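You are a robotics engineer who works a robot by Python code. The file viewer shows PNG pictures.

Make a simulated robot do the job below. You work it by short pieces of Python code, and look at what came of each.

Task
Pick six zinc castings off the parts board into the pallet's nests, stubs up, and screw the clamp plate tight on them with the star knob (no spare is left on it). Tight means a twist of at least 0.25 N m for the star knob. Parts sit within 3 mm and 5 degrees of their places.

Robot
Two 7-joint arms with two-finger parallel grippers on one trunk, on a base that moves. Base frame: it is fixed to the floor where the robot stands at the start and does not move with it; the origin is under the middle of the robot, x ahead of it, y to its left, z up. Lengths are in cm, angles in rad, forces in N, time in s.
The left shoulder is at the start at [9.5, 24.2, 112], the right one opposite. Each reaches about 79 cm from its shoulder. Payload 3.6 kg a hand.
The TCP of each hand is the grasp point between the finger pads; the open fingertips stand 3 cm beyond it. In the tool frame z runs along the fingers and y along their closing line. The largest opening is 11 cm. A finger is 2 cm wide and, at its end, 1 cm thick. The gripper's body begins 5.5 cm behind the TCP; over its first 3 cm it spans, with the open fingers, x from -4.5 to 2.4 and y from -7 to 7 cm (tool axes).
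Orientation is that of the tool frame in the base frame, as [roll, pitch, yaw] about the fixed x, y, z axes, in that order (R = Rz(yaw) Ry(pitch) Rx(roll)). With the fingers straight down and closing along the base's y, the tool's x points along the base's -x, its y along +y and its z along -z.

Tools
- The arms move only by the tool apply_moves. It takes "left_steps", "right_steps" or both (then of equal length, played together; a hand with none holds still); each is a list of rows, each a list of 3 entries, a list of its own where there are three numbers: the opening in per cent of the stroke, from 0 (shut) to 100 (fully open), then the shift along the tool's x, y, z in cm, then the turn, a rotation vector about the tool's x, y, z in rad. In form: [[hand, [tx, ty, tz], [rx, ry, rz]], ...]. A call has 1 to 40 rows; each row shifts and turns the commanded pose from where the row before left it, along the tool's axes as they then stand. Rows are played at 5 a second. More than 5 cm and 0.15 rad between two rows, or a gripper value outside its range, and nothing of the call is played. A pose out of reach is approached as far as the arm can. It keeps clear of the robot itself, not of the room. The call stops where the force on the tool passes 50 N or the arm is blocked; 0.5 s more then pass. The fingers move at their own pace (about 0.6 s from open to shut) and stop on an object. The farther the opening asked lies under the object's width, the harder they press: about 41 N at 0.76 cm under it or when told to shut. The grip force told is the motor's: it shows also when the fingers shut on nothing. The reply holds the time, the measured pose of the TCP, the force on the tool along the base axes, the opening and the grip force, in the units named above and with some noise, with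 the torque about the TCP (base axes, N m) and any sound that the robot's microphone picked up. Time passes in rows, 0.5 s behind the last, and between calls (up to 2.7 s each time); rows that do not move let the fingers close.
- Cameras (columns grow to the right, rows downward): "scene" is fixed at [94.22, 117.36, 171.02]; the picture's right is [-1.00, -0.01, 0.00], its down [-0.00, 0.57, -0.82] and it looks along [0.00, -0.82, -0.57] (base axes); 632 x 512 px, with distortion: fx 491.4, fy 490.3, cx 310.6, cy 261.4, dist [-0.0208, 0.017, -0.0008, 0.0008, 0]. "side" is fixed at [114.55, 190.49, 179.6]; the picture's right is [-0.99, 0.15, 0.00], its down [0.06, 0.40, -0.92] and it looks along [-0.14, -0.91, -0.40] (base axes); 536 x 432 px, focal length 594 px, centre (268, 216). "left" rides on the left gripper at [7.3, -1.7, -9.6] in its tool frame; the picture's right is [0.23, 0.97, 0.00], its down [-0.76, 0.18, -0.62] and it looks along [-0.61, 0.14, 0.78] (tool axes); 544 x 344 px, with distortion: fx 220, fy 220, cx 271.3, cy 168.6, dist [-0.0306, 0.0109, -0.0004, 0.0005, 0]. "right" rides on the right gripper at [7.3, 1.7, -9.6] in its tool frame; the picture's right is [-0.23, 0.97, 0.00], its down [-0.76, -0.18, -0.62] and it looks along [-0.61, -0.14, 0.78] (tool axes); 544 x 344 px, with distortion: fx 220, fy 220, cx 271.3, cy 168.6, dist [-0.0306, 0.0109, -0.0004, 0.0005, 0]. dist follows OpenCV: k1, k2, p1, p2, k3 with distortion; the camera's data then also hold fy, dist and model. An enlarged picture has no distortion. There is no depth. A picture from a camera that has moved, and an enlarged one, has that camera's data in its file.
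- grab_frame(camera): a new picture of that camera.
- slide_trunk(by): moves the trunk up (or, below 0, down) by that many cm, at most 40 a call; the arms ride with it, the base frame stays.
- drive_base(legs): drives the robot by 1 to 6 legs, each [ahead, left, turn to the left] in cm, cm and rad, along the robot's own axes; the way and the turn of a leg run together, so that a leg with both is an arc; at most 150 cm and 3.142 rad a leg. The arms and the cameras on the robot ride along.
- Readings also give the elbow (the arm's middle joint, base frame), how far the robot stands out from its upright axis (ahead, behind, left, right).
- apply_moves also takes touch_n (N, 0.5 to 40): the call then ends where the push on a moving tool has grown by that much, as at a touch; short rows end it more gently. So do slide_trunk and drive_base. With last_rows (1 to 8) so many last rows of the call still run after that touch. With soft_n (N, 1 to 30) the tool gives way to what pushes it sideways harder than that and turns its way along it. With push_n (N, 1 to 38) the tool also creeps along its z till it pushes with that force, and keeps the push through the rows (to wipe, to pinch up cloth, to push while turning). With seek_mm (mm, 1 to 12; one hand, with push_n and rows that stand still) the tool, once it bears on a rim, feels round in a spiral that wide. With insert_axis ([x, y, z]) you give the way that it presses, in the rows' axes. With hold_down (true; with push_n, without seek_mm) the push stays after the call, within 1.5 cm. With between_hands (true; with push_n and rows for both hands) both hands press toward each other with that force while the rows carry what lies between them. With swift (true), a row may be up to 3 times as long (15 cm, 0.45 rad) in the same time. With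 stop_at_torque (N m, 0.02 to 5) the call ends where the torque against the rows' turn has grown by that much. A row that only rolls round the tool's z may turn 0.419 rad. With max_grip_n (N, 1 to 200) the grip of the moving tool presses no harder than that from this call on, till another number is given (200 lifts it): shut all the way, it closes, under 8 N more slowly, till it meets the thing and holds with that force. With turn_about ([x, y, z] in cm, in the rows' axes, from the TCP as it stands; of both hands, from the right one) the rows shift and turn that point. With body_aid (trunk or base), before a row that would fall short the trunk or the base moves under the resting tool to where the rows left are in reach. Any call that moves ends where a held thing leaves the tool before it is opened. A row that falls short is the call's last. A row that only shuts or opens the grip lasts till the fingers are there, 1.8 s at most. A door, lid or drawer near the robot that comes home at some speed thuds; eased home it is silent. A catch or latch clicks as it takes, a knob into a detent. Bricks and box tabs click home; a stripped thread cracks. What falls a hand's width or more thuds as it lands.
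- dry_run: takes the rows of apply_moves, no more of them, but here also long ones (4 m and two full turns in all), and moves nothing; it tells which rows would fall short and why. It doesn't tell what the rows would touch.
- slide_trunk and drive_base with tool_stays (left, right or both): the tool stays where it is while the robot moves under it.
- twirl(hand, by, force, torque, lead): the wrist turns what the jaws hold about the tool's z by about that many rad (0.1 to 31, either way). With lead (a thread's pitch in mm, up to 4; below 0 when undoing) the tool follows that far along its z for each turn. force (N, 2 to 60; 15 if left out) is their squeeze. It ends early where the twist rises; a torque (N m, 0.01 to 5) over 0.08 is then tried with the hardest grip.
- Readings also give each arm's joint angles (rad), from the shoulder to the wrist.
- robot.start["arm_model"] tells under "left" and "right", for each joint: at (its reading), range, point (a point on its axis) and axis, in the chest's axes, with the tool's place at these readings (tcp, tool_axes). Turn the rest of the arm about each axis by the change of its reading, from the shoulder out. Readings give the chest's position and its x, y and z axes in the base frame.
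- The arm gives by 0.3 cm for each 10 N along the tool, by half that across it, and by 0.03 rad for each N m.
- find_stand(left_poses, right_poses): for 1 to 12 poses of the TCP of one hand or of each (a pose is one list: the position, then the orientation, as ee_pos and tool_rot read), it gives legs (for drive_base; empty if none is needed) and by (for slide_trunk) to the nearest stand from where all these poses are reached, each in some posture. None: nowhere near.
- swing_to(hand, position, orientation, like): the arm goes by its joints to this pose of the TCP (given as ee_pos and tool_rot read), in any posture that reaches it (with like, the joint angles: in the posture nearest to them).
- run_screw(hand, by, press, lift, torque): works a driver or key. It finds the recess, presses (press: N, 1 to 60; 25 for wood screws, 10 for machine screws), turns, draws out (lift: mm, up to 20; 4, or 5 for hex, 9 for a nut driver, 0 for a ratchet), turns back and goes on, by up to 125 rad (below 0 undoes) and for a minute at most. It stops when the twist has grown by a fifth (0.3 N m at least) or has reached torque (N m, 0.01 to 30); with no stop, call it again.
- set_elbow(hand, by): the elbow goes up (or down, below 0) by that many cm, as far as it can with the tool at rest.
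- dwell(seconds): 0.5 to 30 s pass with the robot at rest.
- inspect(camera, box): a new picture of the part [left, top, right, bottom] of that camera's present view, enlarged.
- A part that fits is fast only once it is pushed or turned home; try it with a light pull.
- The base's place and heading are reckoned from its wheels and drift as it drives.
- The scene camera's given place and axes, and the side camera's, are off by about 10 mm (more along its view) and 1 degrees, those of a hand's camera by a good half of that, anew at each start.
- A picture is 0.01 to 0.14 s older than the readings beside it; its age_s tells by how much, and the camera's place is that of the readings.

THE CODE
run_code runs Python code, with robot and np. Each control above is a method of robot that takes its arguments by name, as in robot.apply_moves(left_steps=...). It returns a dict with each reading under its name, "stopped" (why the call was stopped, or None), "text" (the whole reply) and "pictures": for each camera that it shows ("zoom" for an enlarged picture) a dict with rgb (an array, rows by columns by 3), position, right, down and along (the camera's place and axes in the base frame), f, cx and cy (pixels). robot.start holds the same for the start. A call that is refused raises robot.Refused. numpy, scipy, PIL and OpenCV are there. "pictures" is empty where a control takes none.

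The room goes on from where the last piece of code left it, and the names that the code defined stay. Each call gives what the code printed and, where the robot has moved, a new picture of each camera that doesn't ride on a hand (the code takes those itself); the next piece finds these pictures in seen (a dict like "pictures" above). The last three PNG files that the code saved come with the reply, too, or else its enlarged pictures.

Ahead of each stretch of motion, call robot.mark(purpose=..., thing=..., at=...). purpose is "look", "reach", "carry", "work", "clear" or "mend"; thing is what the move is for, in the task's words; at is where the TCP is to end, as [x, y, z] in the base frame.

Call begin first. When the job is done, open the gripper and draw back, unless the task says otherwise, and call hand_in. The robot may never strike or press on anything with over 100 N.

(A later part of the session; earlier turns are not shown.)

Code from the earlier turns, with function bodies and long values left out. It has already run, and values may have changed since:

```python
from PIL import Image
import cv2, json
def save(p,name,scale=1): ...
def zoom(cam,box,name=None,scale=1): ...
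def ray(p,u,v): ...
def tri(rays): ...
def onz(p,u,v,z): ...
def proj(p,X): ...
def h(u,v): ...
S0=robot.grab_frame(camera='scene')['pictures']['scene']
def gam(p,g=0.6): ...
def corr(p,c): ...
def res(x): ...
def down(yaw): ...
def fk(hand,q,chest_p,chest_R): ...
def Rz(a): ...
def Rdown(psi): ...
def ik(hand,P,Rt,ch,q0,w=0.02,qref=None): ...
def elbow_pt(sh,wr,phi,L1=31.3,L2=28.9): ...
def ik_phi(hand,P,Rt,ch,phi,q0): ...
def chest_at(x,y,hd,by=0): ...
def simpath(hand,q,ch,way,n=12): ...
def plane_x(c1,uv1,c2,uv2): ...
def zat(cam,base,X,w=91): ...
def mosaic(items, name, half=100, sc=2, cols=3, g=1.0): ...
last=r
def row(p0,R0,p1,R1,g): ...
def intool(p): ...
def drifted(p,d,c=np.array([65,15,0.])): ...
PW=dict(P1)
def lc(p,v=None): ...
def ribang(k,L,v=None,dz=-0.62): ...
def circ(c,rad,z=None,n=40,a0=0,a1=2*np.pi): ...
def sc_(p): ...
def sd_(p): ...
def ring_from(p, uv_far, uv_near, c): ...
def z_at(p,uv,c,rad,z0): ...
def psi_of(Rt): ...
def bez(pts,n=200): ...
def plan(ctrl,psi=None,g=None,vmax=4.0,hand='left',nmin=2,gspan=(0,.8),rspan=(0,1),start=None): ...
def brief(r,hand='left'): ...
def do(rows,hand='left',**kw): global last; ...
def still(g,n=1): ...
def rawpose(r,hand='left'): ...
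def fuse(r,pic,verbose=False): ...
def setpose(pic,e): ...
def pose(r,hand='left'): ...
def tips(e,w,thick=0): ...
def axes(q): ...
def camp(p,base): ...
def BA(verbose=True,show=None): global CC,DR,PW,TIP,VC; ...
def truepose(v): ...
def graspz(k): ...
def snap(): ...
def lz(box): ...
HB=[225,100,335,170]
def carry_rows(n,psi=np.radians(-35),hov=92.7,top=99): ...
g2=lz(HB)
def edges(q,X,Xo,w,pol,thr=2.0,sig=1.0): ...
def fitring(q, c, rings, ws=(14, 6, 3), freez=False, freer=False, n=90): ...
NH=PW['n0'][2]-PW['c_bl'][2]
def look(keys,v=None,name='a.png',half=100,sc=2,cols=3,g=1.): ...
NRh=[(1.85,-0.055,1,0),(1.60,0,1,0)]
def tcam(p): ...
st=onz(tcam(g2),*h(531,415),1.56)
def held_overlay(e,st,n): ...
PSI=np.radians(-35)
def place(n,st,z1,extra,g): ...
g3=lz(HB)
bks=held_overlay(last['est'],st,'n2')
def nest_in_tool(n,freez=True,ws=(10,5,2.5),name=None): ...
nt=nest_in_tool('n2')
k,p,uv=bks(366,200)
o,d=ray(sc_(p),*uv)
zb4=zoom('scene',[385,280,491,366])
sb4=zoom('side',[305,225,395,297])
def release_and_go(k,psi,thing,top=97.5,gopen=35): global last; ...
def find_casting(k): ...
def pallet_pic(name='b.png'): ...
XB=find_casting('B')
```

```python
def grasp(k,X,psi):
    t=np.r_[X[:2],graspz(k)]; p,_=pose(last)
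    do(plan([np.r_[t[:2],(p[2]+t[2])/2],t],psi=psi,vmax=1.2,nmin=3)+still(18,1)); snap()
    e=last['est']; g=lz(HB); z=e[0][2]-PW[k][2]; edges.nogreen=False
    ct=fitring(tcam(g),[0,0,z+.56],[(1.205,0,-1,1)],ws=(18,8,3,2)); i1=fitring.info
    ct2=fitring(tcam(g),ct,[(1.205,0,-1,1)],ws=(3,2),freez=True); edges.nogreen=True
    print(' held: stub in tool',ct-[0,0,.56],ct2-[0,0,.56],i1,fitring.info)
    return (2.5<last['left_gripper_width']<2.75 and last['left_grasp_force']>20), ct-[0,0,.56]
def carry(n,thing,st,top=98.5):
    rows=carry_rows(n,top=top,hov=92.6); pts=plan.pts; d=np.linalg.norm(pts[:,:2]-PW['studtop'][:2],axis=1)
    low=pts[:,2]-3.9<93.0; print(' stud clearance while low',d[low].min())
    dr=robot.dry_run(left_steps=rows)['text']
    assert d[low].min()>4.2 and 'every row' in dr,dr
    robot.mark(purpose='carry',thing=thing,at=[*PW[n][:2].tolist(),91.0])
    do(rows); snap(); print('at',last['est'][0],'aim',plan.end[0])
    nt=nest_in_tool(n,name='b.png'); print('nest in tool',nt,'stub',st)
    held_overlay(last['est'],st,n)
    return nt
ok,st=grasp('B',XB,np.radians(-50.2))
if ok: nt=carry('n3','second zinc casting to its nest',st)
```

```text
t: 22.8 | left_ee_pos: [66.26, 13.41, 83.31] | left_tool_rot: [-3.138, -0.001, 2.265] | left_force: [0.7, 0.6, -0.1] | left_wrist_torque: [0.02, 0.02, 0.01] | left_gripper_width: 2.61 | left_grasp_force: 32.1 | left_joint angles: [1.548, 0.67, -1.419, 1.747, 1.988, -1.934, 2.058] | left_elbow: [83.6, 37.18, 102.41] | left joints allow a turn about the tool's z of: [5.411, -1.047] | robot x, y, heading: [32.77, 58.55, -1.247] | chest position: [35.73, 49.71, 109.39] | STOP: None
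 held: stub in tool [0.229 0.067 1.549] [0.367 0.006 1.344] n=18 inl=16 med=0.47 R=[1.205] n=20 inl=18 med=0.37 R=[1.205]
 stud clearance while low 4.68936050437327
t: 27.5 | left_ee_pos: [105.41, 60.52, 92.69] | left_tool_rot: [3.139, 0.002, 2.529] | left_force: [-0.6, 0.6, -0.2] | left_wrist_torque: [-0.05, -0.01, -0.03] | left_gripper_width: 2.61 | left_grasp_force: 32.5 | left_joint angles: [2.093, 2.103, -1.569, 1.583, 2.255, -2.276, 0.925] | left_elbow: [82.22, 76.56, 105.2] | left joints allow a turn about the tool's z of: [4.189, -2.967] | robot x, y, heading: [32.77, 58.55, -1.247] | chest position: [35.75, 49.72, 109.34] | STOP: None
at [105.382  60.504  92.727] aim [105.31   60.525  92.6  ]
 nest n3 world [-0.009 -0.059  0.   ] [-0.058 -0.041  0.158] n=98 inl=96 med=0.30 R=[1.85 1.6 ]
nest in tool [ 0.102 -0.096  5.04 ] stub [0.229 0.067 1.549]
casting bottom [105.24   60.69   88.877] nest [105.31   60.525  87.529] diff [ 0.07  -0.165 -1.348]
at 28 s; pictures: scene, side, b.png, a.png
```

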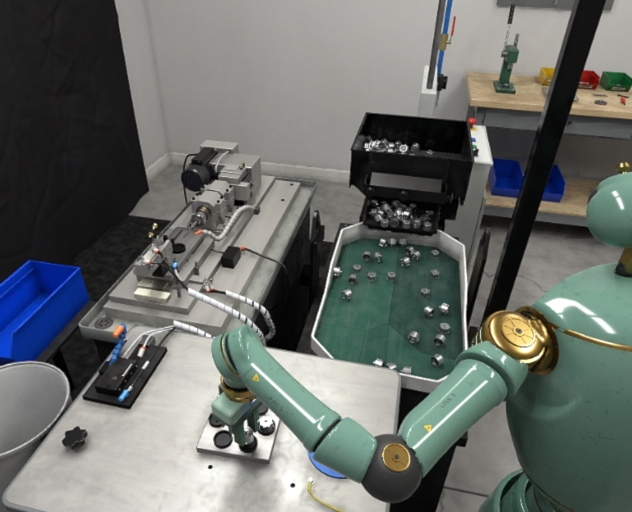

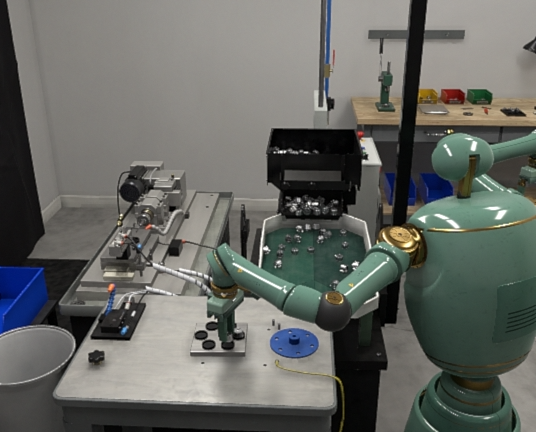

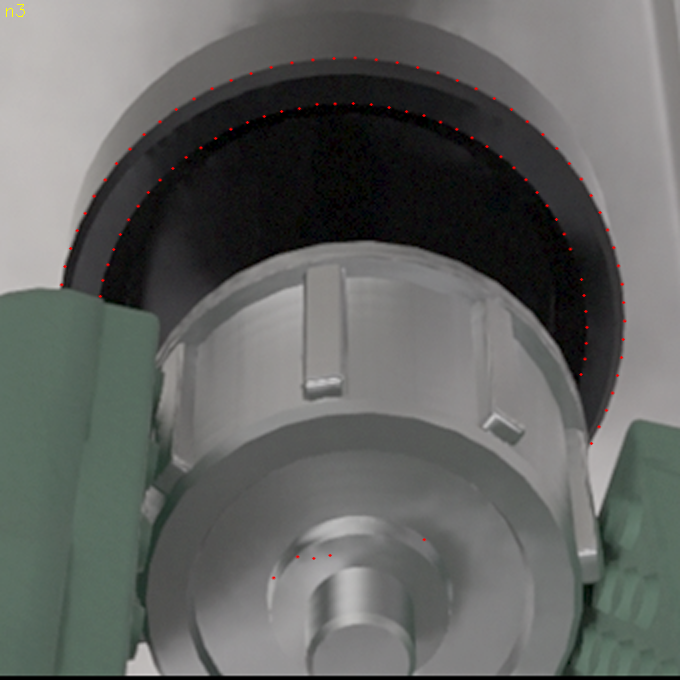

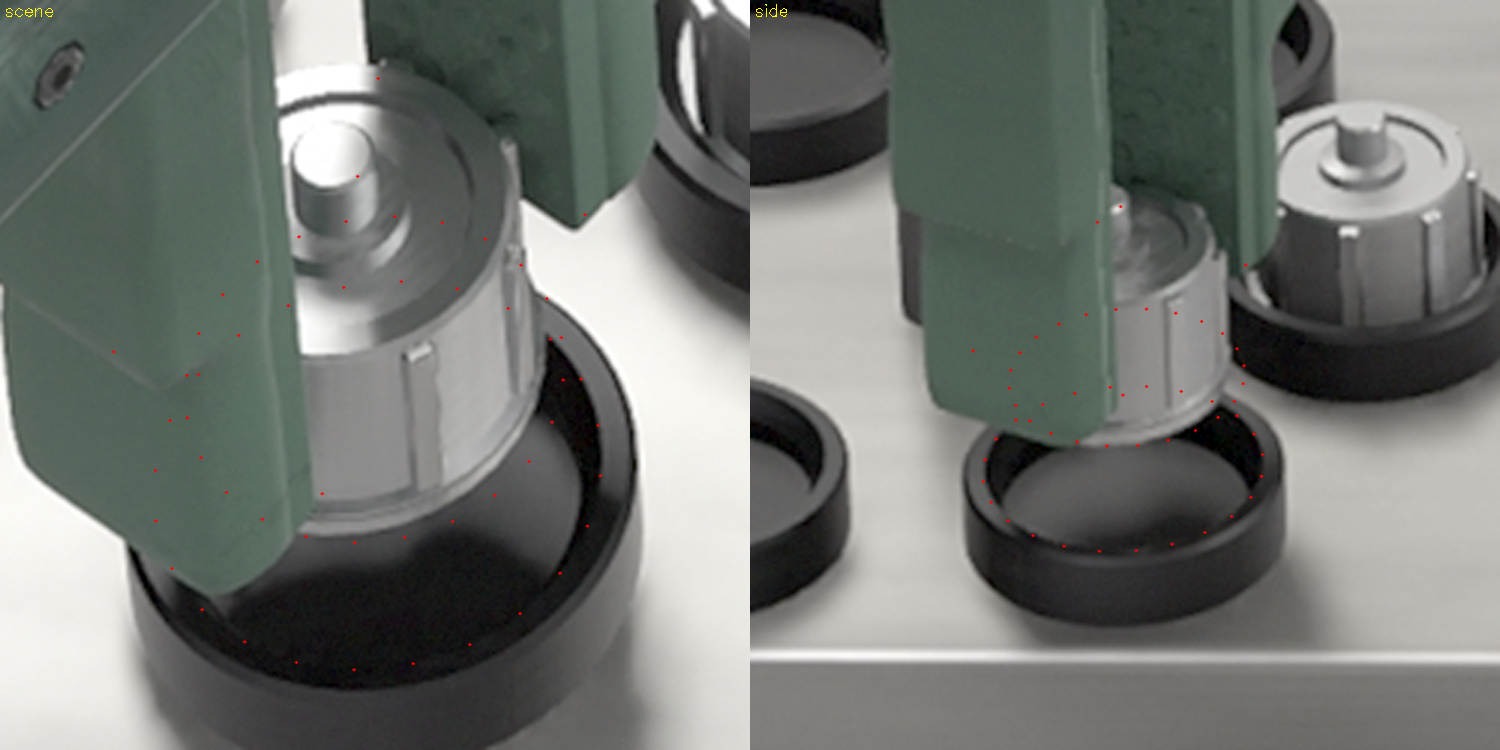

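```python
def gray(p): return cv2.cvtColor(np.ascontiguousarray(gam(p,.6)['rgb']),cv2.COLOR_RGB2GRAY).astype(np.float32)
def hp(g): return g-cv2.GaussianBlur(g,(0,0),4)
def match(pic,tp,uv,box,near=None,rad=40):
    u,v=int(round(uv[0])),int(round(uv[1])); T=hp(gray(tp))[v+box[1]:v+box[3],u+box[0]:u+box[2]]
    m=cv2.matchTemplate(hp(gray(pic)),T,cv2.TM_CCOEFF_NORMED); near=uv if near is None else near
    yy,xx=np.indices(m.shape); m[np.hypot(xx-box[0]-near[0],yy-box[1]-near[1])>rad]=-1
    y,x=np.unravel_index(m.argmax(),m.shape); sub=lambda a,b,c:.5*(a-c)/(a-2*b+c)
    return np.array([x+sub(*m[y,x-1:x+2])-box[0]+uv[0]-u,y+sub(*m[y-1:y+2,x])-box[1]+uv[1]-v]),m.max()
bks=held_overlay(last['est'],st,'n3'); _,TS,TSuv=bks(333,155)
def aim(n,nt):
    Rt=last['est'][1]; e=(PW[n]-Rt@nt,Rt)
    g=lz(HB); uv,s1=match(g,g2,h(531,415),(-45,-70,45,45)); o,d=ray(tcam(g),*uv); r1=(e[0]+Rt@o,Rt@d)
    guess=e[0]+Rt@onz(tcam(g),*uv,1.55)
    p=zat('scene',sc_(S0),guess,w=70); uv2,s2=match(p,TS,TSuv,(-13,-18,24,40),near=proj(sc_(p),guess),rad=25)
    X,er=tri([r1,ray(sc_(p),*uv2)]); st=Rt.T@(X-e[0])
    print(' match %.2f %.2f'%(s1,s2),'miss',np.round(er,3),'stub in tool',st,'nest',nt,'hand by nest',e[0])
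    mosaic([('hand',g,uv,[uv]),('scene',p,uv2+[0,50],[uv2,proj(sc_(p),circ(X+Rt@[0,0,2.35],1.34,n=12,a0=.3,a1=3.6))])],'a.png',half=125,sc=2,cols=2,g=.6)
    return e,st,(s1>.6 and s2>.6 and er[0]<.08 and abs(st[1])<.1 and abs(st[2]-1.55)<.25)
e,st,ok=aim('n3',nt); print(ok)
```

```text
casting bottom [105.24   60.69   88.877] nest [105.31   60.525  87.529] diff [ 0.07  -0.165 -1.348]
 match 0.89 0.97 miss [0.006 0.006] stub in tool [ 0.014 -0.021  1.357] nest [ 0.102 -0.096  5.04 ] hand by nest [105.44   60.546  92.57 ]
True
at 28 s; pictures: a.png
```

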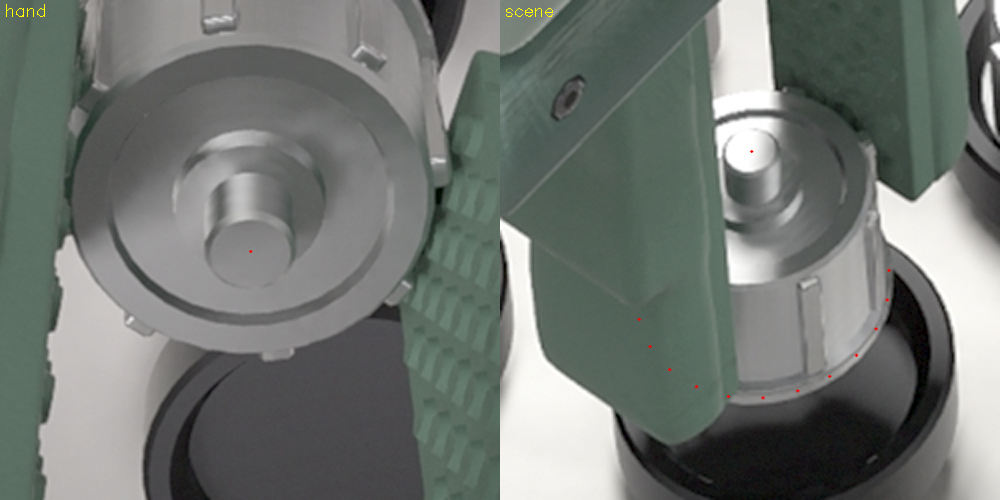

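```python
def seat(n,e,st):
    last['est']=e; zs=PW[n][2]+1.86+st[2]
    r=place(n,st,zs+.3,0.9,18); snap()
    look([n],name=None); p=look.items[0][1]
    p=zat('scene',sc_(S0),PW[n]+[0,0,1.86],w=70); uv,s=match(p,TS,TSuv,(-13,-18,24,40),near=proj(sc_(p),PW[n]+[0,0,1.86]),rad=25)
    o,d=ray(sc_(p),*uv); dd=o+d*(PW[n][1]-o[1])/d[1]-PW[n]-[0,0,1.86]
    print(' seated? match %.2f'%s,'stub offset',dd,'z',last['est'][0][2],zs)
    return s>.6 and abs(dd[0])<.12 and abs(dd[2])<.2 and r['stopped'] is not None
ok=seat('n3',e,st)
if ok:
    release_and_go('C',np.radians(-50.4),'third zinc casting',top=99)
    XC=find_casting('C'); mosaic([find_casting.it],'a.png',half=170,sc=2,cols=1,g=.7); pallet_pic()
else: held_overlay(last['est'],st,'n3')
```

```text
t: 29.7 | left_ee_pos: [105.3, 60.34, 90.69] | left_tool_rot: [3.139, 0.0, 2.529] | left_force: [0.3, 2.0, 2.3] | left_wrist_torque: [-0.01, 0.04, -0.01] | left_gripper_width: 2.61 | left_grasp_force: 32.1 | left_joint angles: [2.121, 2.117, -1.634, 1.593, 2.197, -2.21, 0.885] | left_elbow: [81.98, 76.61, 104.37] | left joints allow a turn about the tool's z of: [4.189, -2.967] | robot x, y, heading: [32.77, 58.55, -1.247] | chest position: [35.73, 49.73, 109.34] | stopped in row 8 (left hand): the force on the tool changed by as much as was asked; the commanded pose now lies on the row's line, as far along as the tool got | STOP: stopped in row 8 (left hand): the force on the tool changed by as much as was asked; the commanded pose now lies on the row's line, as far along as the tool got
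 seated? match 0.96 stub offset [-0.019  0.     0.007] z 90.74832206615332 90.74614491940366
t: 30.4 | left_ee_pos: [105.35, 60.34, 90.69] | left_tool_rot: [3.139, 0.0, 2.529] | left_force: [0.3, 0.5, 0.2] | left_mean force: [-0.07, 0.16, 0.01] | left_wrist_torque: [-0.02, 0.01, 0.01] | left_gripper_width: 3.83 | left_grasp_force: 0.0 | left_joint angles: [2.119, 2.115, -1.634, 1.592, 2.197, -2.21, 0.883] | left_elbow: [81.98, 76.61, 104.37] | left joints allow a turn about the tool's z of: [4.189, -2.967] | robot x, y, heading: [32.77, 58.55, -1.247] | chest position: [35.75, 49.72, 109.33] | STOP: None
t: 35.6 | left_ee_pos: [59.61, 4.17, 85.87] | left_tool_rot: [3.137, -0.002, 2.262] | left_force: [0.2, 0.2, -0.5] | left_wrist_torque: [0.01, 0.0, 0.01] | left_gripper_width: 4.15 | left_grasp_force: 0.1 | left_joint angles: [1.571, 0.276, -1.292, 1.288, 2.005, -2.107, 2.049] | left_elbow: [74.63, 28.86, 102.0] | left joints allow a turn about the tool's z of: [5.236, -1.047] | robot x, y, heading: [32.77, 58.55, -1.247] | chest position: [35.74, 49.68, 109.32] | STOP: None
at [59.527  4.212 85.948] aim [59.58   4.303 85.779]
 casting C [-0.023  0.044 -0.   ] n=48 inl=46 med=0.23 R=[1.205]
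at 36 s; pictures: scene, side, a.png, b.png
```

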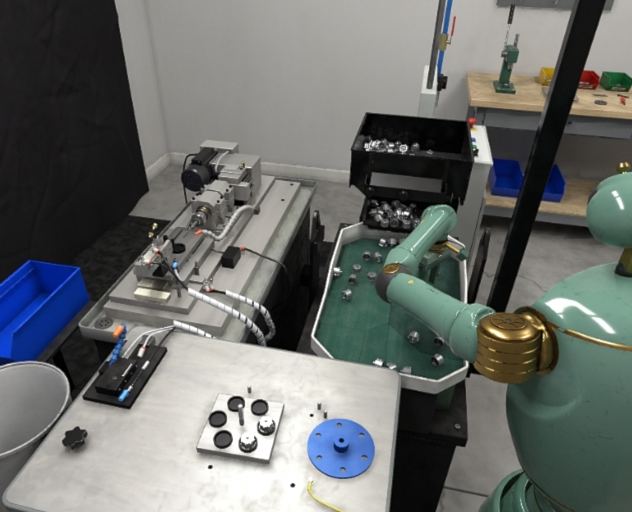

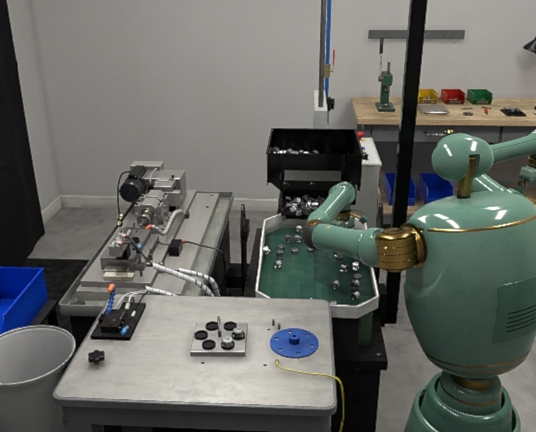

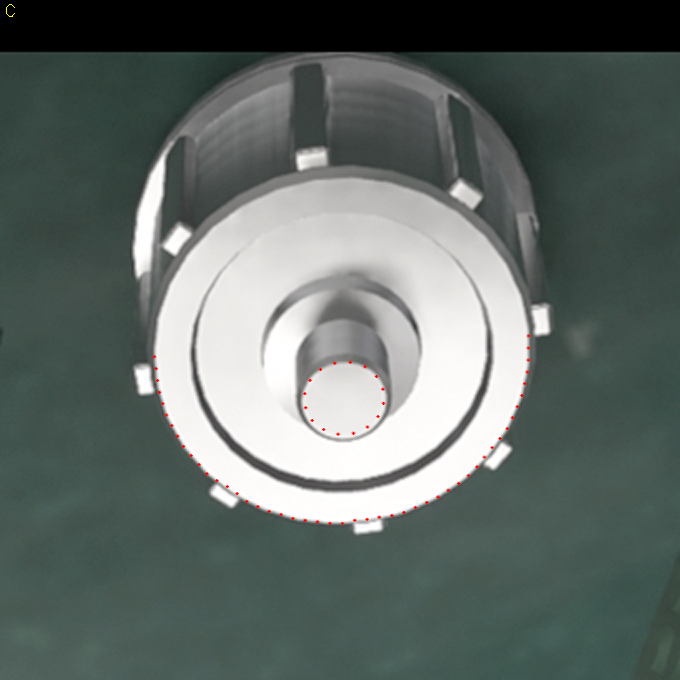

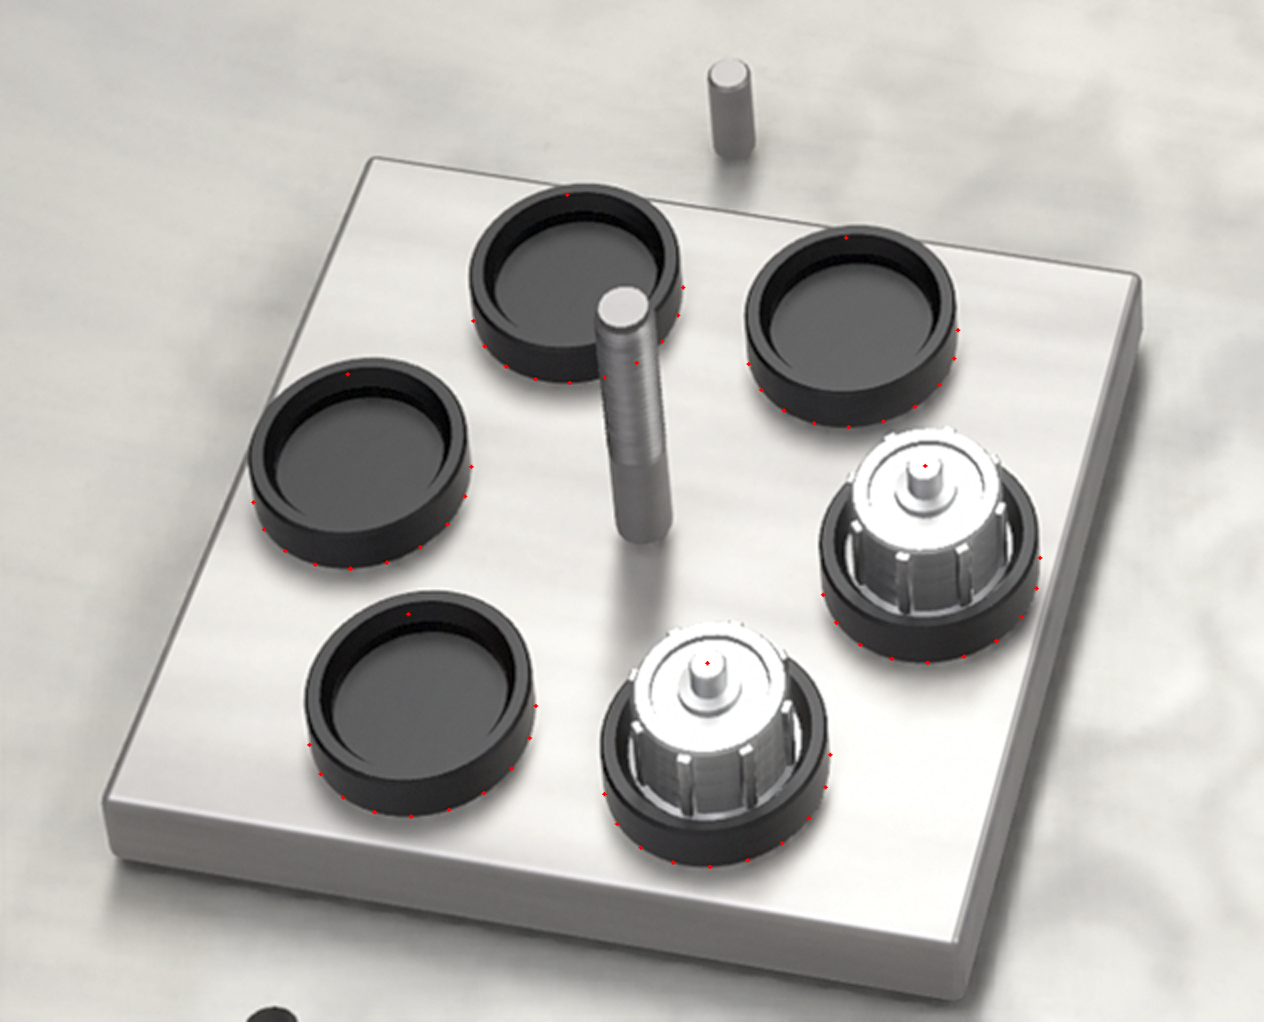

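```python
def carry_rows(n,psi=np.radians(-35),hov=92.6,top=99):
    p,_=pose(last); t=np.r_[PW[n][:2],hov]
    return plan([p+[0,0,6],np.r_[p[:2]*.8+t[:2]*.2,94],np.r_[p[:2]*.12+t[:2]*.88,top],np.r_[t[:2],top],np.r_[t[:2],top-2.5],t],psi=psi,vmax=4.5,rspan=(.1,.85))
def grasp(k,X,psi):
    t=np.r_[X[:2],graspz(k)]; p,_=pose(last)
    do(plan([np.r_[t[:2],(p[2]+t[2])/2],t],psi=psi,vmax=1.2,nmin=3)+still(18,1)); snap()
    return 2.5<last['left_gripper_width']<2.75 and last['left_grasp_force']>20
def carry(n,thing,top=98.5):
    rows=carry_rows(n,top=top,hov=92.5); pts=plan.pts; d=np.linalg.norm(pts[:,:2]-PW['studtop'][:2],axis=1)
    low=pts[:,2]-3.9<93.0; print(' stud clearance while low',d[low].min())
    dr=robot.dry_run(left_steps=rows)['text']
    assert d[low].min()>4.1 and 'every row' in dr,dr
    robot.mark(purpose='carry',thing=thing,at=[*PW[n][:2].tolist(),90.8])
    do(rows); snap(); print('at',last['est'][0],'aim',plan.end[0])
    return aim(n,nest_in_tool(n,name='b.png'))
if grasp('C',XC,np.radians(-50.4)): e,st,ok=carry('n4','third zinc casting to its nest',top=100.5); print(ok)
rD=[(zb4,h(*uv)) for uv in [(665,567),(706,584),(749,581),(768,557),(649,538)]]
pts=np.array([onz(sc_(p),*uv,PW['D'][2]-.68) for p,uv in rD])[:,:2]-PW['D'][:2]; a=np.arctan2(pts[:,1],pts[:,0]); print('D ribs',np.degrees(np.angle(np.exp(8j*a).mean())/8),np.linalg.norm(pts,axis=1))
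for uv in [(652,712),(710,341),(524,373)]: print('lying',onz(sc_(zb4),*h(*uv),80.75)-PW['D'])
for uv in [(918,560),(924,700)]: print('wall foot',onz(sc_(zb4),*h(*uv),79.4)-PW['D'])
```

```text
t: 37.5 | left_ee_pos: [59.75, 4.39, 83.13] | left_tool_rot: [-3.139, 0.003, 2.261] | left_force: [0.1, 0.5, -0.2] | left_wrist_torque: [-0.01, 0.05, 0.01] | left_gripper_width: 2.64 | left_grasp_force: 32.7 | left_joint angles: [1.517, 0.281, -1.293, 1.292, 1.923, -2.049, 2.011] | left_elbow: [74.22, 29.32, 100.34] | left joints allow a turn about the tool's z of: [5.236, -1.047] | robot x, y, heading: [32.77, 58.55, -1.247] | chest position: [35.74, 49.68, 109.32] | STOP: None
 stud clearance while low 5.021511131744162
t: 43.1 | left_ee_pos: [110.23, 59.89, 92.41] | left_tool_rot: [-3.141, -0.004, 2.536] | left_force: [0.7, -1.5, 0.6] | left_wrist_torque: [0.02, -0.03, -0.02] | left_gripper_width: 2.64 | left_grasp_force: 32.8 | left_joint angles: [2.011, 1.96, -1.564, 1.319, 2.203, -2.155, 0.744] | left_elbow: [85.11, 73.3, 107.06] | left joints allow a turn about the tool's z of: [4.014, -2.443] | robot x, y, heading: [32.77, 58.55, -1.247] | chest position: [35.76, 49.71, 109.35] | STOP: None
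at [110.153  59.883  92.379] aim [110.243  59.676  92.5  ]
 nest n4 world [ 0.016 -0.094  0.   ] [-0.03  -0.079  0.137] n=70 inl=70 med=0.28 R=[1.85 1.6 ]
 match 0.86 0.83 miss [0.012 0.012] stub in tool [ 0.086 -0.02   1.354] nest [-0.228 -0.199  4.71 ] hand by nest [110.183  59.961  92.242]
True
D ribs -12.959611183844483 [1.307 1.278 1.322 1.353 1.288]
lying [ 2.284  5.046 -1.008]
lying [-1.836 -7.621 -1.008]
lying [ 2.852 -6.352 -1.008]
wall foot [-5.513 -1.514 -2.358]
wall foot [-4.471  3.122 -2.358]
at 43 s; pictures: scene, side, b.png, a.png
```

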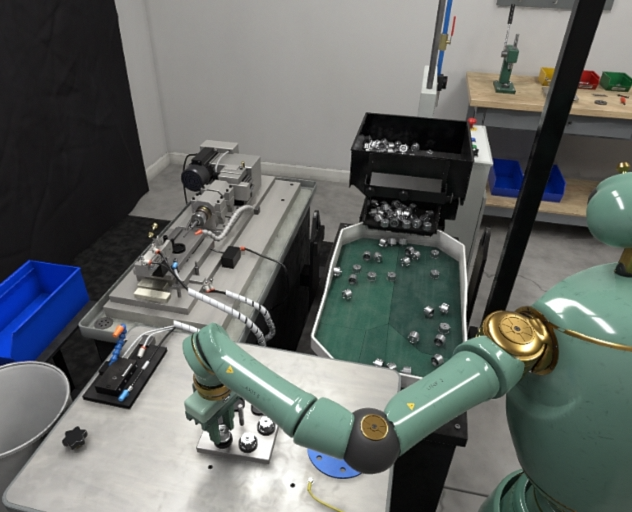

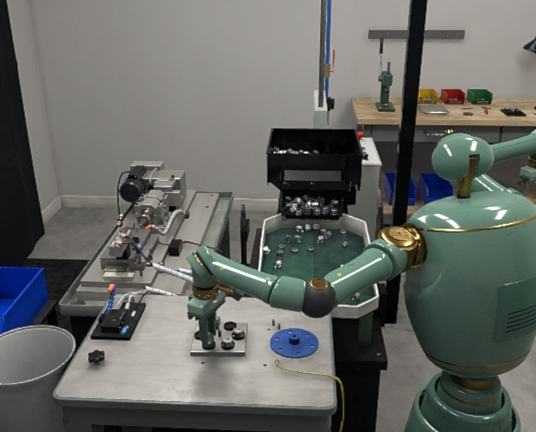

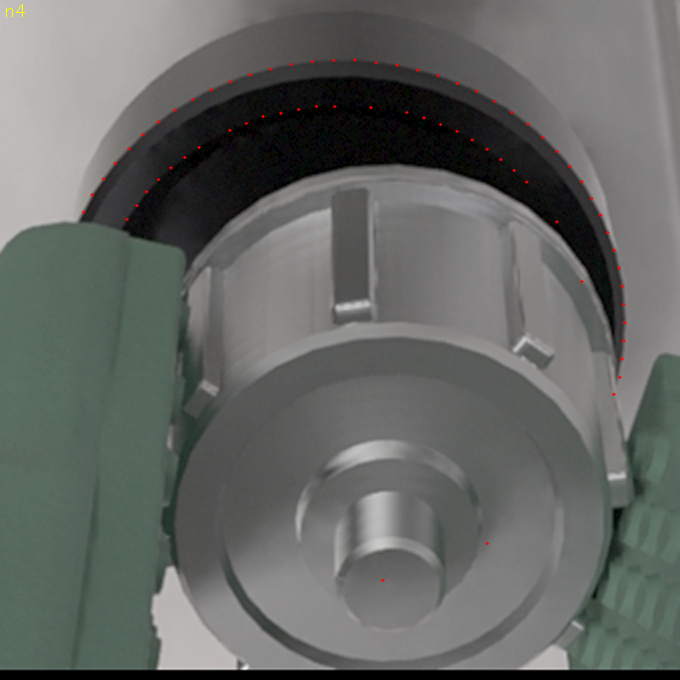

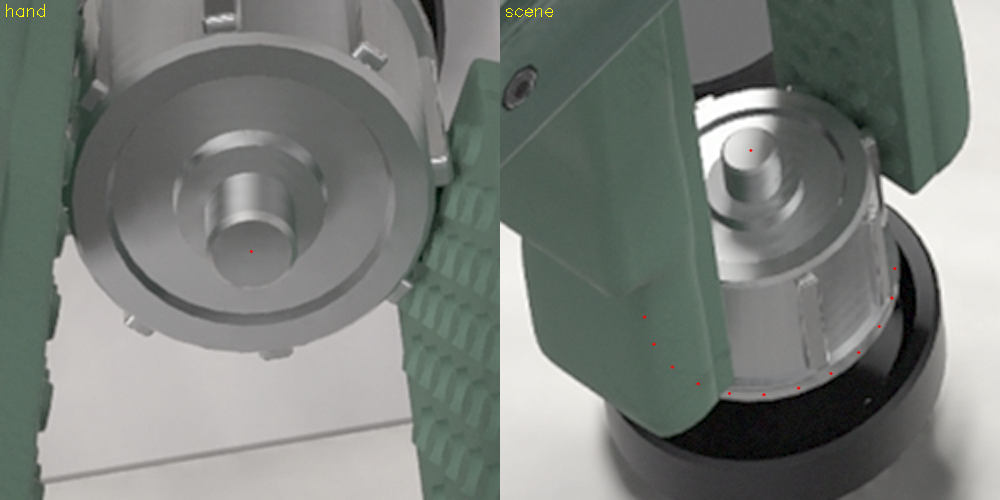

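```python
ok=seat('n4',e,st)
if ok:
    release_and_go('D',np.radians(-80.5),'fourth zinc casting',top=101)
    pts=plan.pts; d=np.linalg.norm(pts[:,:2]-PW['studtop'][:2],axis=1); print(np.c_[d,pts[:,2]][:7].round(1).tolist())
    XD=find_casting('D'); mosaic([find_casting.it],'a.png',half=170,sc=2,cols=1,g=.7); pallet_pic(); save(gam(robot.grab_frame(camera='left')['pictures']['left'],.7),'c.png',2)
else: held_overlay(last['est'],st,'n4')
```

```text
t: 45.3 | left_ee_pos: [110.38, 59.57, 90.84] | left_tool_rot: [-3.137, -0.002, 2.529] | left_force: [-0.2, 0.4, 0.9] | left_wrist_torque: [0.01, 0.02, 0.01] | left_gripper_width: 2.64 | left_grasp_force: 32.5 | left_joint angles: [2.025, 1.957, -1.621, 1.311, 2.169, -2.079, 0.689] | left_elbow: [85.04, 73.31, 106.74] | left joints allow a turn about the tool's z of: [4.014, -2.443] | robot x, y, heading: [32.77, 58.55, -1.247] | chest position: [35.73, 49.73, 109.35] | stopped in row 8 (left hand): the force on the tool changed by as much as was asked; the commanded pose now lies on the row's line, as far along as the tool got | STOP: stopped in row 8 (left hand): the force on the tool changed by as much as was asked; the commanded pose now lies on the row's line, as far along as the tool got
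 seated? match 0.82 stub offset [ 0.009  0.    -0.045] z 90.8469684214768 90.7455187760375
t: 45.9 | left_ee_pos: [110.33, 59.57, 90.85] | left_tool_rot: [-3.137, -0.002, 2.529] | left_force: [-0.1, -0.5, -0.5] | left_mean force: [-0.16, 0.36, 0.42] | left_wrist_torque: [-0.02, -0.02, 0.03] | left_gripper_width: 3.82 | left_grasp_force: 0.0 | left_joint angles: [2.023, 1.96, -1.62, 1.314, 2.171, -2.08, 0.693] | left_elbow: [85.22, 73.61, 107.01] | left joints allow a turn about the tool's z of: [4.014, -2.443] | robot x, y, heading: [32.77, 58.55, -1.247] | chest position: [35.75, 49.72, 109.35] | STOP: None
t: 51.1 | left_ee_pos: [57.34, 19.54, 85.37] | left_tool_rot: [3.141, -0.003, 1.739] | left_force: [-0.3, 0.0, 0.5] | left_wrist_torque: [0.01, 0.02, -0.01] | left_gripper_width: 4.13 | left_grasp_force: 0.1 | left_joint angles: [1.491, 0.572, -1.346, 2.042, 2.094, -2.152, 2.016] | left_elbow: [81.32, 35.11, 100.66] | left joints allow a turn about the tool's z of: [5.411, -1.222] | robot x, y, heading: [32.77, 58.55, -1.247] | chest position: [35.74, 49.7, 109.34] | STOP: None
at [57.311 19.532 85.471] aim [57.317 19.597 85.778]
[[5.0, 91.2], [5.0, 92.3], [4.9, 94.1], [4.5, 96.5], [2.7, 99.0], [1.8, 99.8], [5.8, 99.6]]
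 casting D [-0.032 -0.029 -0.   ] n=49 inl=47 med=0.05 R=[1.205]
at 51 s; pictures: scene, side, a.png, b.png, c.png
```

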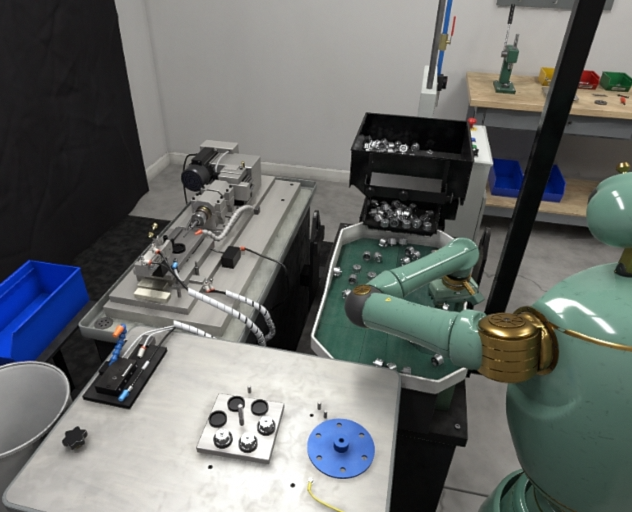

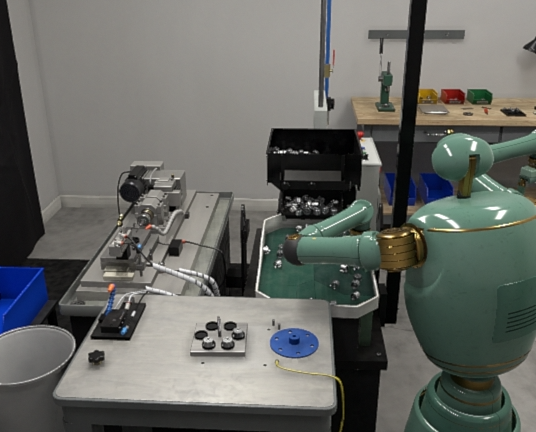

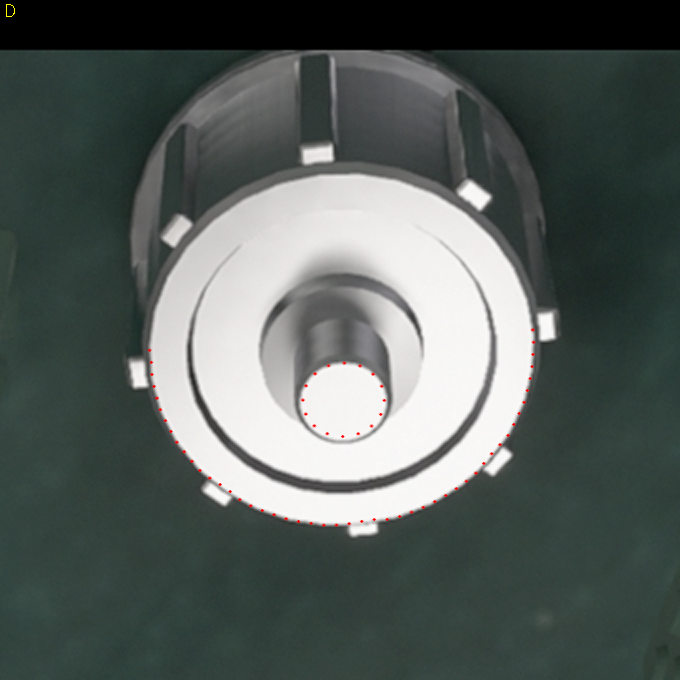

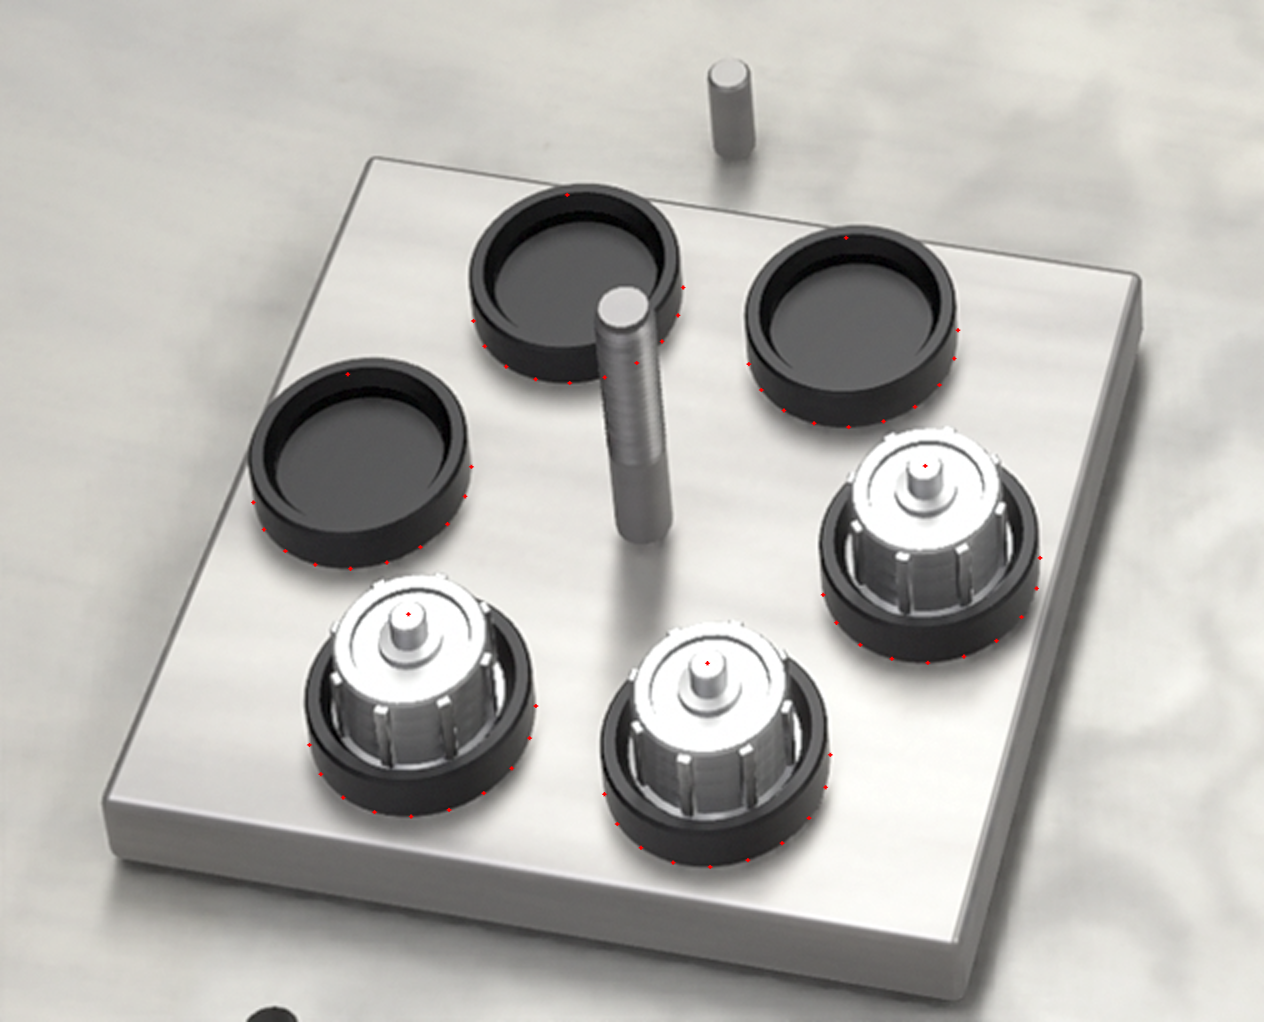

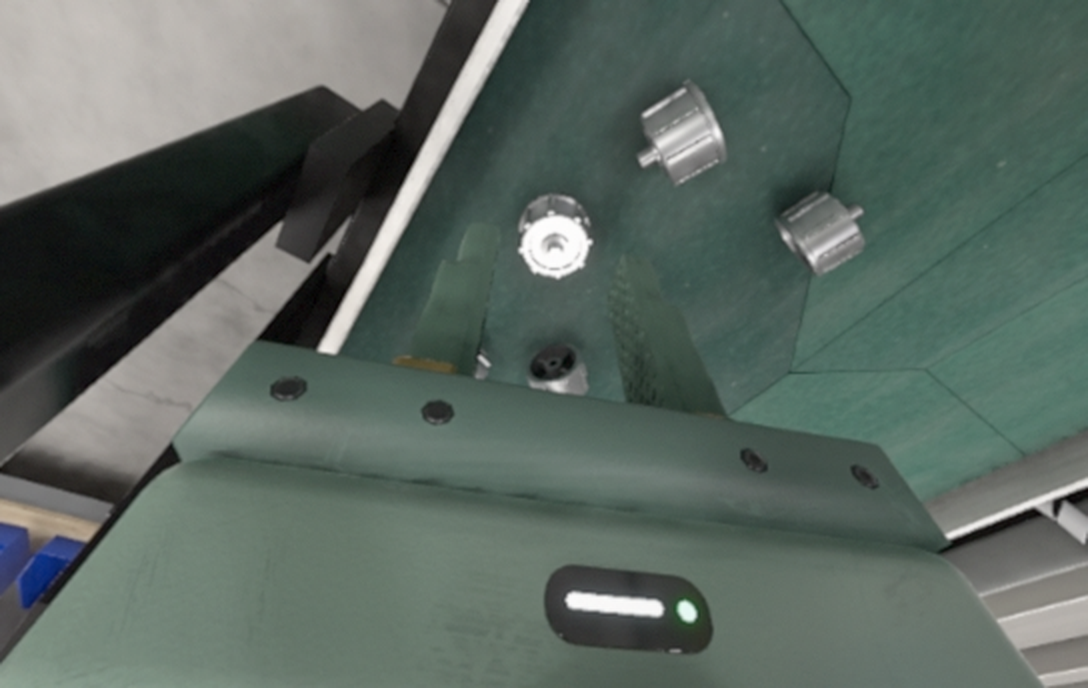

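```python
if grasp('D',XD,np.radians(-80.5)): e,st,ok=carry('n5','fourth zinc casting to its nest',top=99.5); print(ok)
```

```text
t: 53.0 | left_ee_pos: [57.47, 19.51, 83.31] | left_tool_rot: [3.141, 0.001, 1.732] | left_force: [0.3, -0.9, 1.7] | left_wrist_torque: [0.01, 0.01, 0.0] | left_gripper_width: 2.63 | left_grasp_force: 32.3 | left_joint angles: [1.431, 0.572, -1.349, 2.035, 2.011, -2.126, 1.977] | left_elbow: [81.39, 35.68, 98.99] | left joints allow a turn about the tool's z of: [5.236, -1.047] | robot x, y, heading: [32.77, 58.55, -1.247] | chest position: [35.73, 49.69, 109.34] | STOP: None
 stud clearance while low 4.961406673603243
t: 57.8 | left_ee_pos: [111.92, 55.13, 92.51] | left_tool_rot: [3.139, 0.0, 2.534] | left_force: [0.3, -0.1, -1.1] | left_wrist_torque: [-0.02, -0.02, -0.01] | left_gripper_width: 2.63 | left_grasp_force: 32.5 | left_joint angles: [1.747, 1.827, -1.435, 1.225, 2.229, -2.011, 0.709] | left_elbow: [87.16, 70.07, 109.38] | left joints allow a turn about the tool's z of: [3.84, -2.443] | robot x, y, heading: [32.77, 58.55, -1.247] | chest position: [35.76, 49.71, 109.31] | STOP: None
at [111.828  55.154  92.515] aim [111.97   54.968  92.5  ]
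 nest n5 world [-0.031 -0.044  0.   ] [-0.064 -0.032  0.097] n=72 inl=72 med=0.28 R=[1.85 1.6 ]
 match 0.83 0.50 miss [0.038 0.038] stub in tool [ 0.079 -0.01   1.5  ] nest [-0.186 -0.154  4.89 ] hand by nest [111.892  55.186  92.418]
False
at 58 s; pictures: scene, side, b.png, a.png
```

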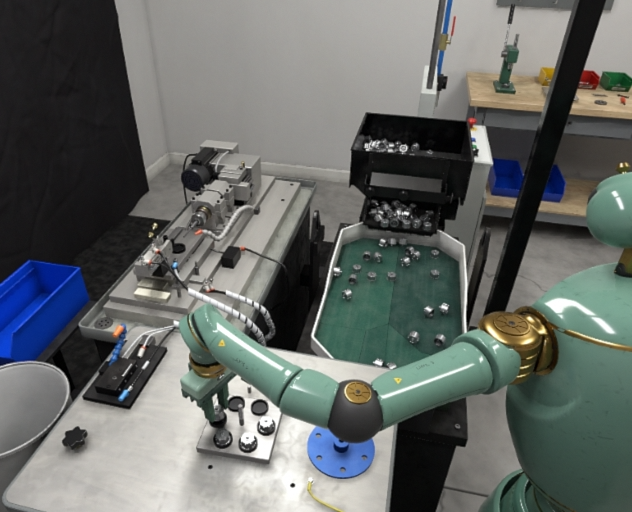

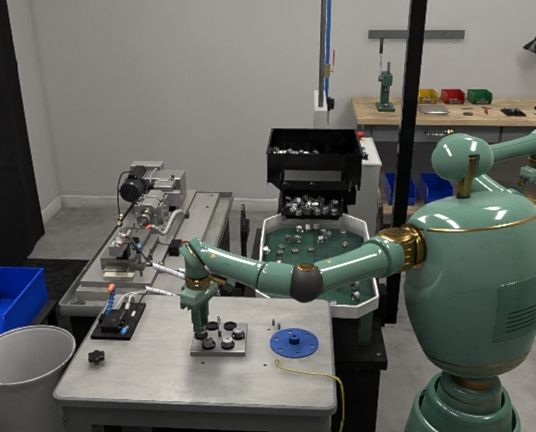

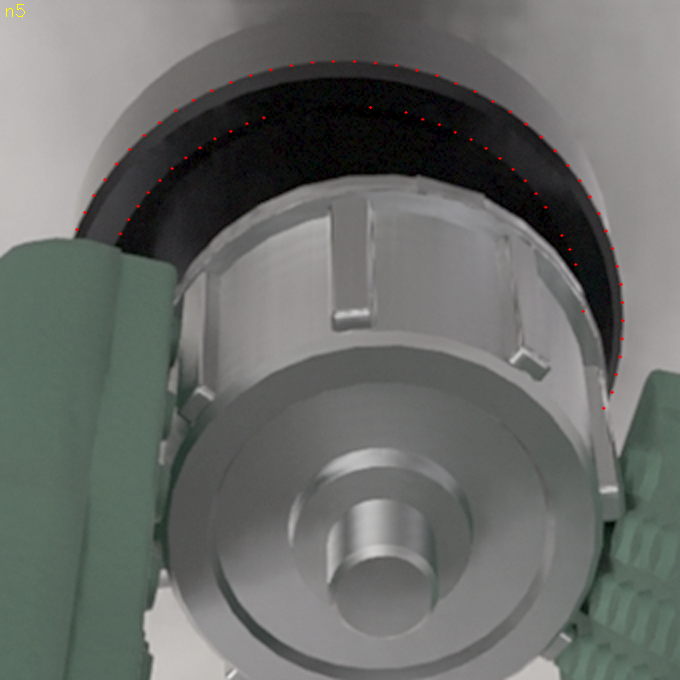

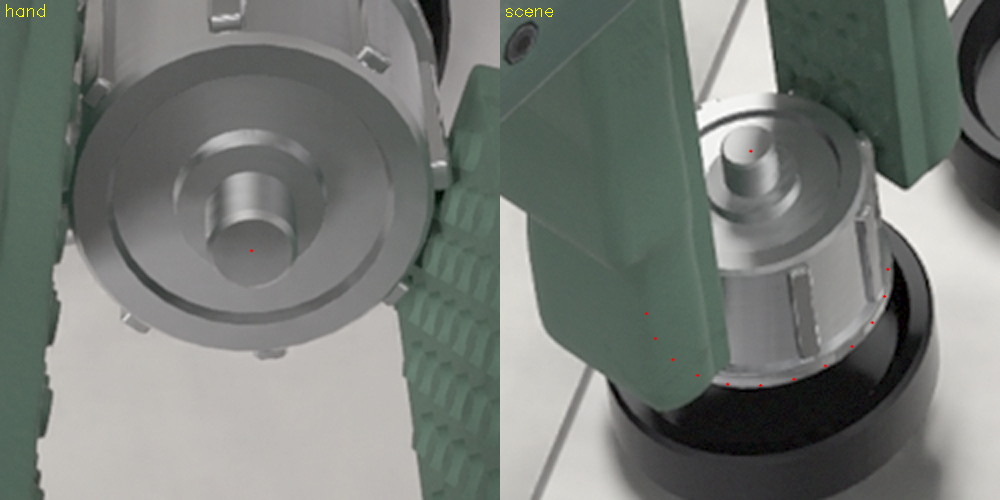

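```python
X=e[0]+e[1]@st; p=zat('scene',sc_(S0),X,w=70); uv2,s2=match(p,TS,TSuv,(-13,-18,24,40),near=proj(sc_(p),X),rad=25)
TS0,TSuv0=TS,TSuv; TS,TSuv=p,uv2+[-1.75,-2]
nt=e[1].T@(PW['n5']-e[0]); e,st,ok=aim('n5',nt)
if ok: ok=seat('n5',e,st)
if ok:
    release_and_go('G',np.radians(-71.4),'fifth zinc casting',top=100)
    XG=find_casting('G'); mosaic([find_casting.it],'a.png',half=170,sc=2,cols=1,g=.7); pallet_pic(); save(gam(robot.grab_frame(camera='left')['pictures']['left'],.7),'c.png',2)
else: held_overlay(last['est'],st,'n5')
```

```text
match 0.83 1.00 miss [0.009 0.009] stub in tool [ 0.057 -0.01   1.481] nest [-0.186 -0.154  4.89 ] hand by nest [111.892  55.186  92.418]
t: 60.3 | left_ee_pos: [112.01, 54.81, 90.94] | left_tool_rot: [3.139, 0.0, 2.534] | left_force: [-0.7, 0.8, 1.2] | left_wrist_torque: [0.0, 0.0, 0.01] | left_gripper_width: 2.63 | left_grasp_force: 32.0 | left_joint angles: [1.737, 1.819, -1.485, 1.216, 2.21, -1.932, 0.667] | left_elbow: [87.22, 70.08, 109.77] | left joints allow a turn about the tool's z of: [3.84, -2.443] | robot x, y, heading: [32.77, 58.55, -1.247] | chest position: [35.73, 49.71, 109.31] | stopped in row 10 (left hand): the force on the tool changed by as much as was asked; the commanded pose now lies on the row's line, as far along as the tool got | STOP: stopped in row 10 (left hand): the force on the tool changed by as much as was asked; the commanded pose now lies on the row's line, as far along as the tool got
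 seated? match 0.98 stub offset [ 0.003  0.    -0.036] z 90.90791998167467 90.86888420730267
t: 61.0 | left_ee_pos: [111.98, 54.89, 90.9] | left_tool_rot: [-3.137, 0.002, 2.533] | left_force: [0.5, 0.4, 0.4] | left_mean force: [-0.16, 0.22, 0.73] | left_wrist_torque: [0.0, 0.03, 0.04] | left_gripper_width: 3.84 | left_grasp_force: 0.0 | left_joint angles: [1.74, 1.826, -1.487, 1.222, 2.213, -1.925, 0.663] | left_elbow: [87.07, 69.96, 109.61] | left joints allow a turn about the tool's z of: [3.84, -2.443] | robot x, y, heading: [32.77, 58.55, -1.247] | chest position: [35.76, 49.7, 109.31] | STOP: None
t: 66.4 | left_ee_pos: [68.04, -3.27, 86.13] | left_tool_rot: [3.141, 0.003, 1.888] | left_force: [0.0, 0.3, 0.8] | left_wrist_torque: [-0.01, 0.01, 0.03] | left_gripper_width: 4.15 | left_grasp_force: 0.0 | left_joint angles: [1.651, 0.049, -1.141, 0.51, 1.772, -1.979, 1.059] | left_elbow: [67.76, 25.69, 104.91] | left joints allow a turn about the tool's z of: [4.014, -1.92] | robot x, y, heading: [32.77, 58.55, -1.247] | chest position: [35.73, 49.7, 109.38] | STOP: None
at [68.079 -3.347 86.149] aim [68.433 -3.465 85.777]
 casting G [-0.008 -0.104  0.   ] n=48 inl=46 med=0.26 R=[1.205]
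at 66 s; pictures: scene, side, a.png, b.png, c.png
```

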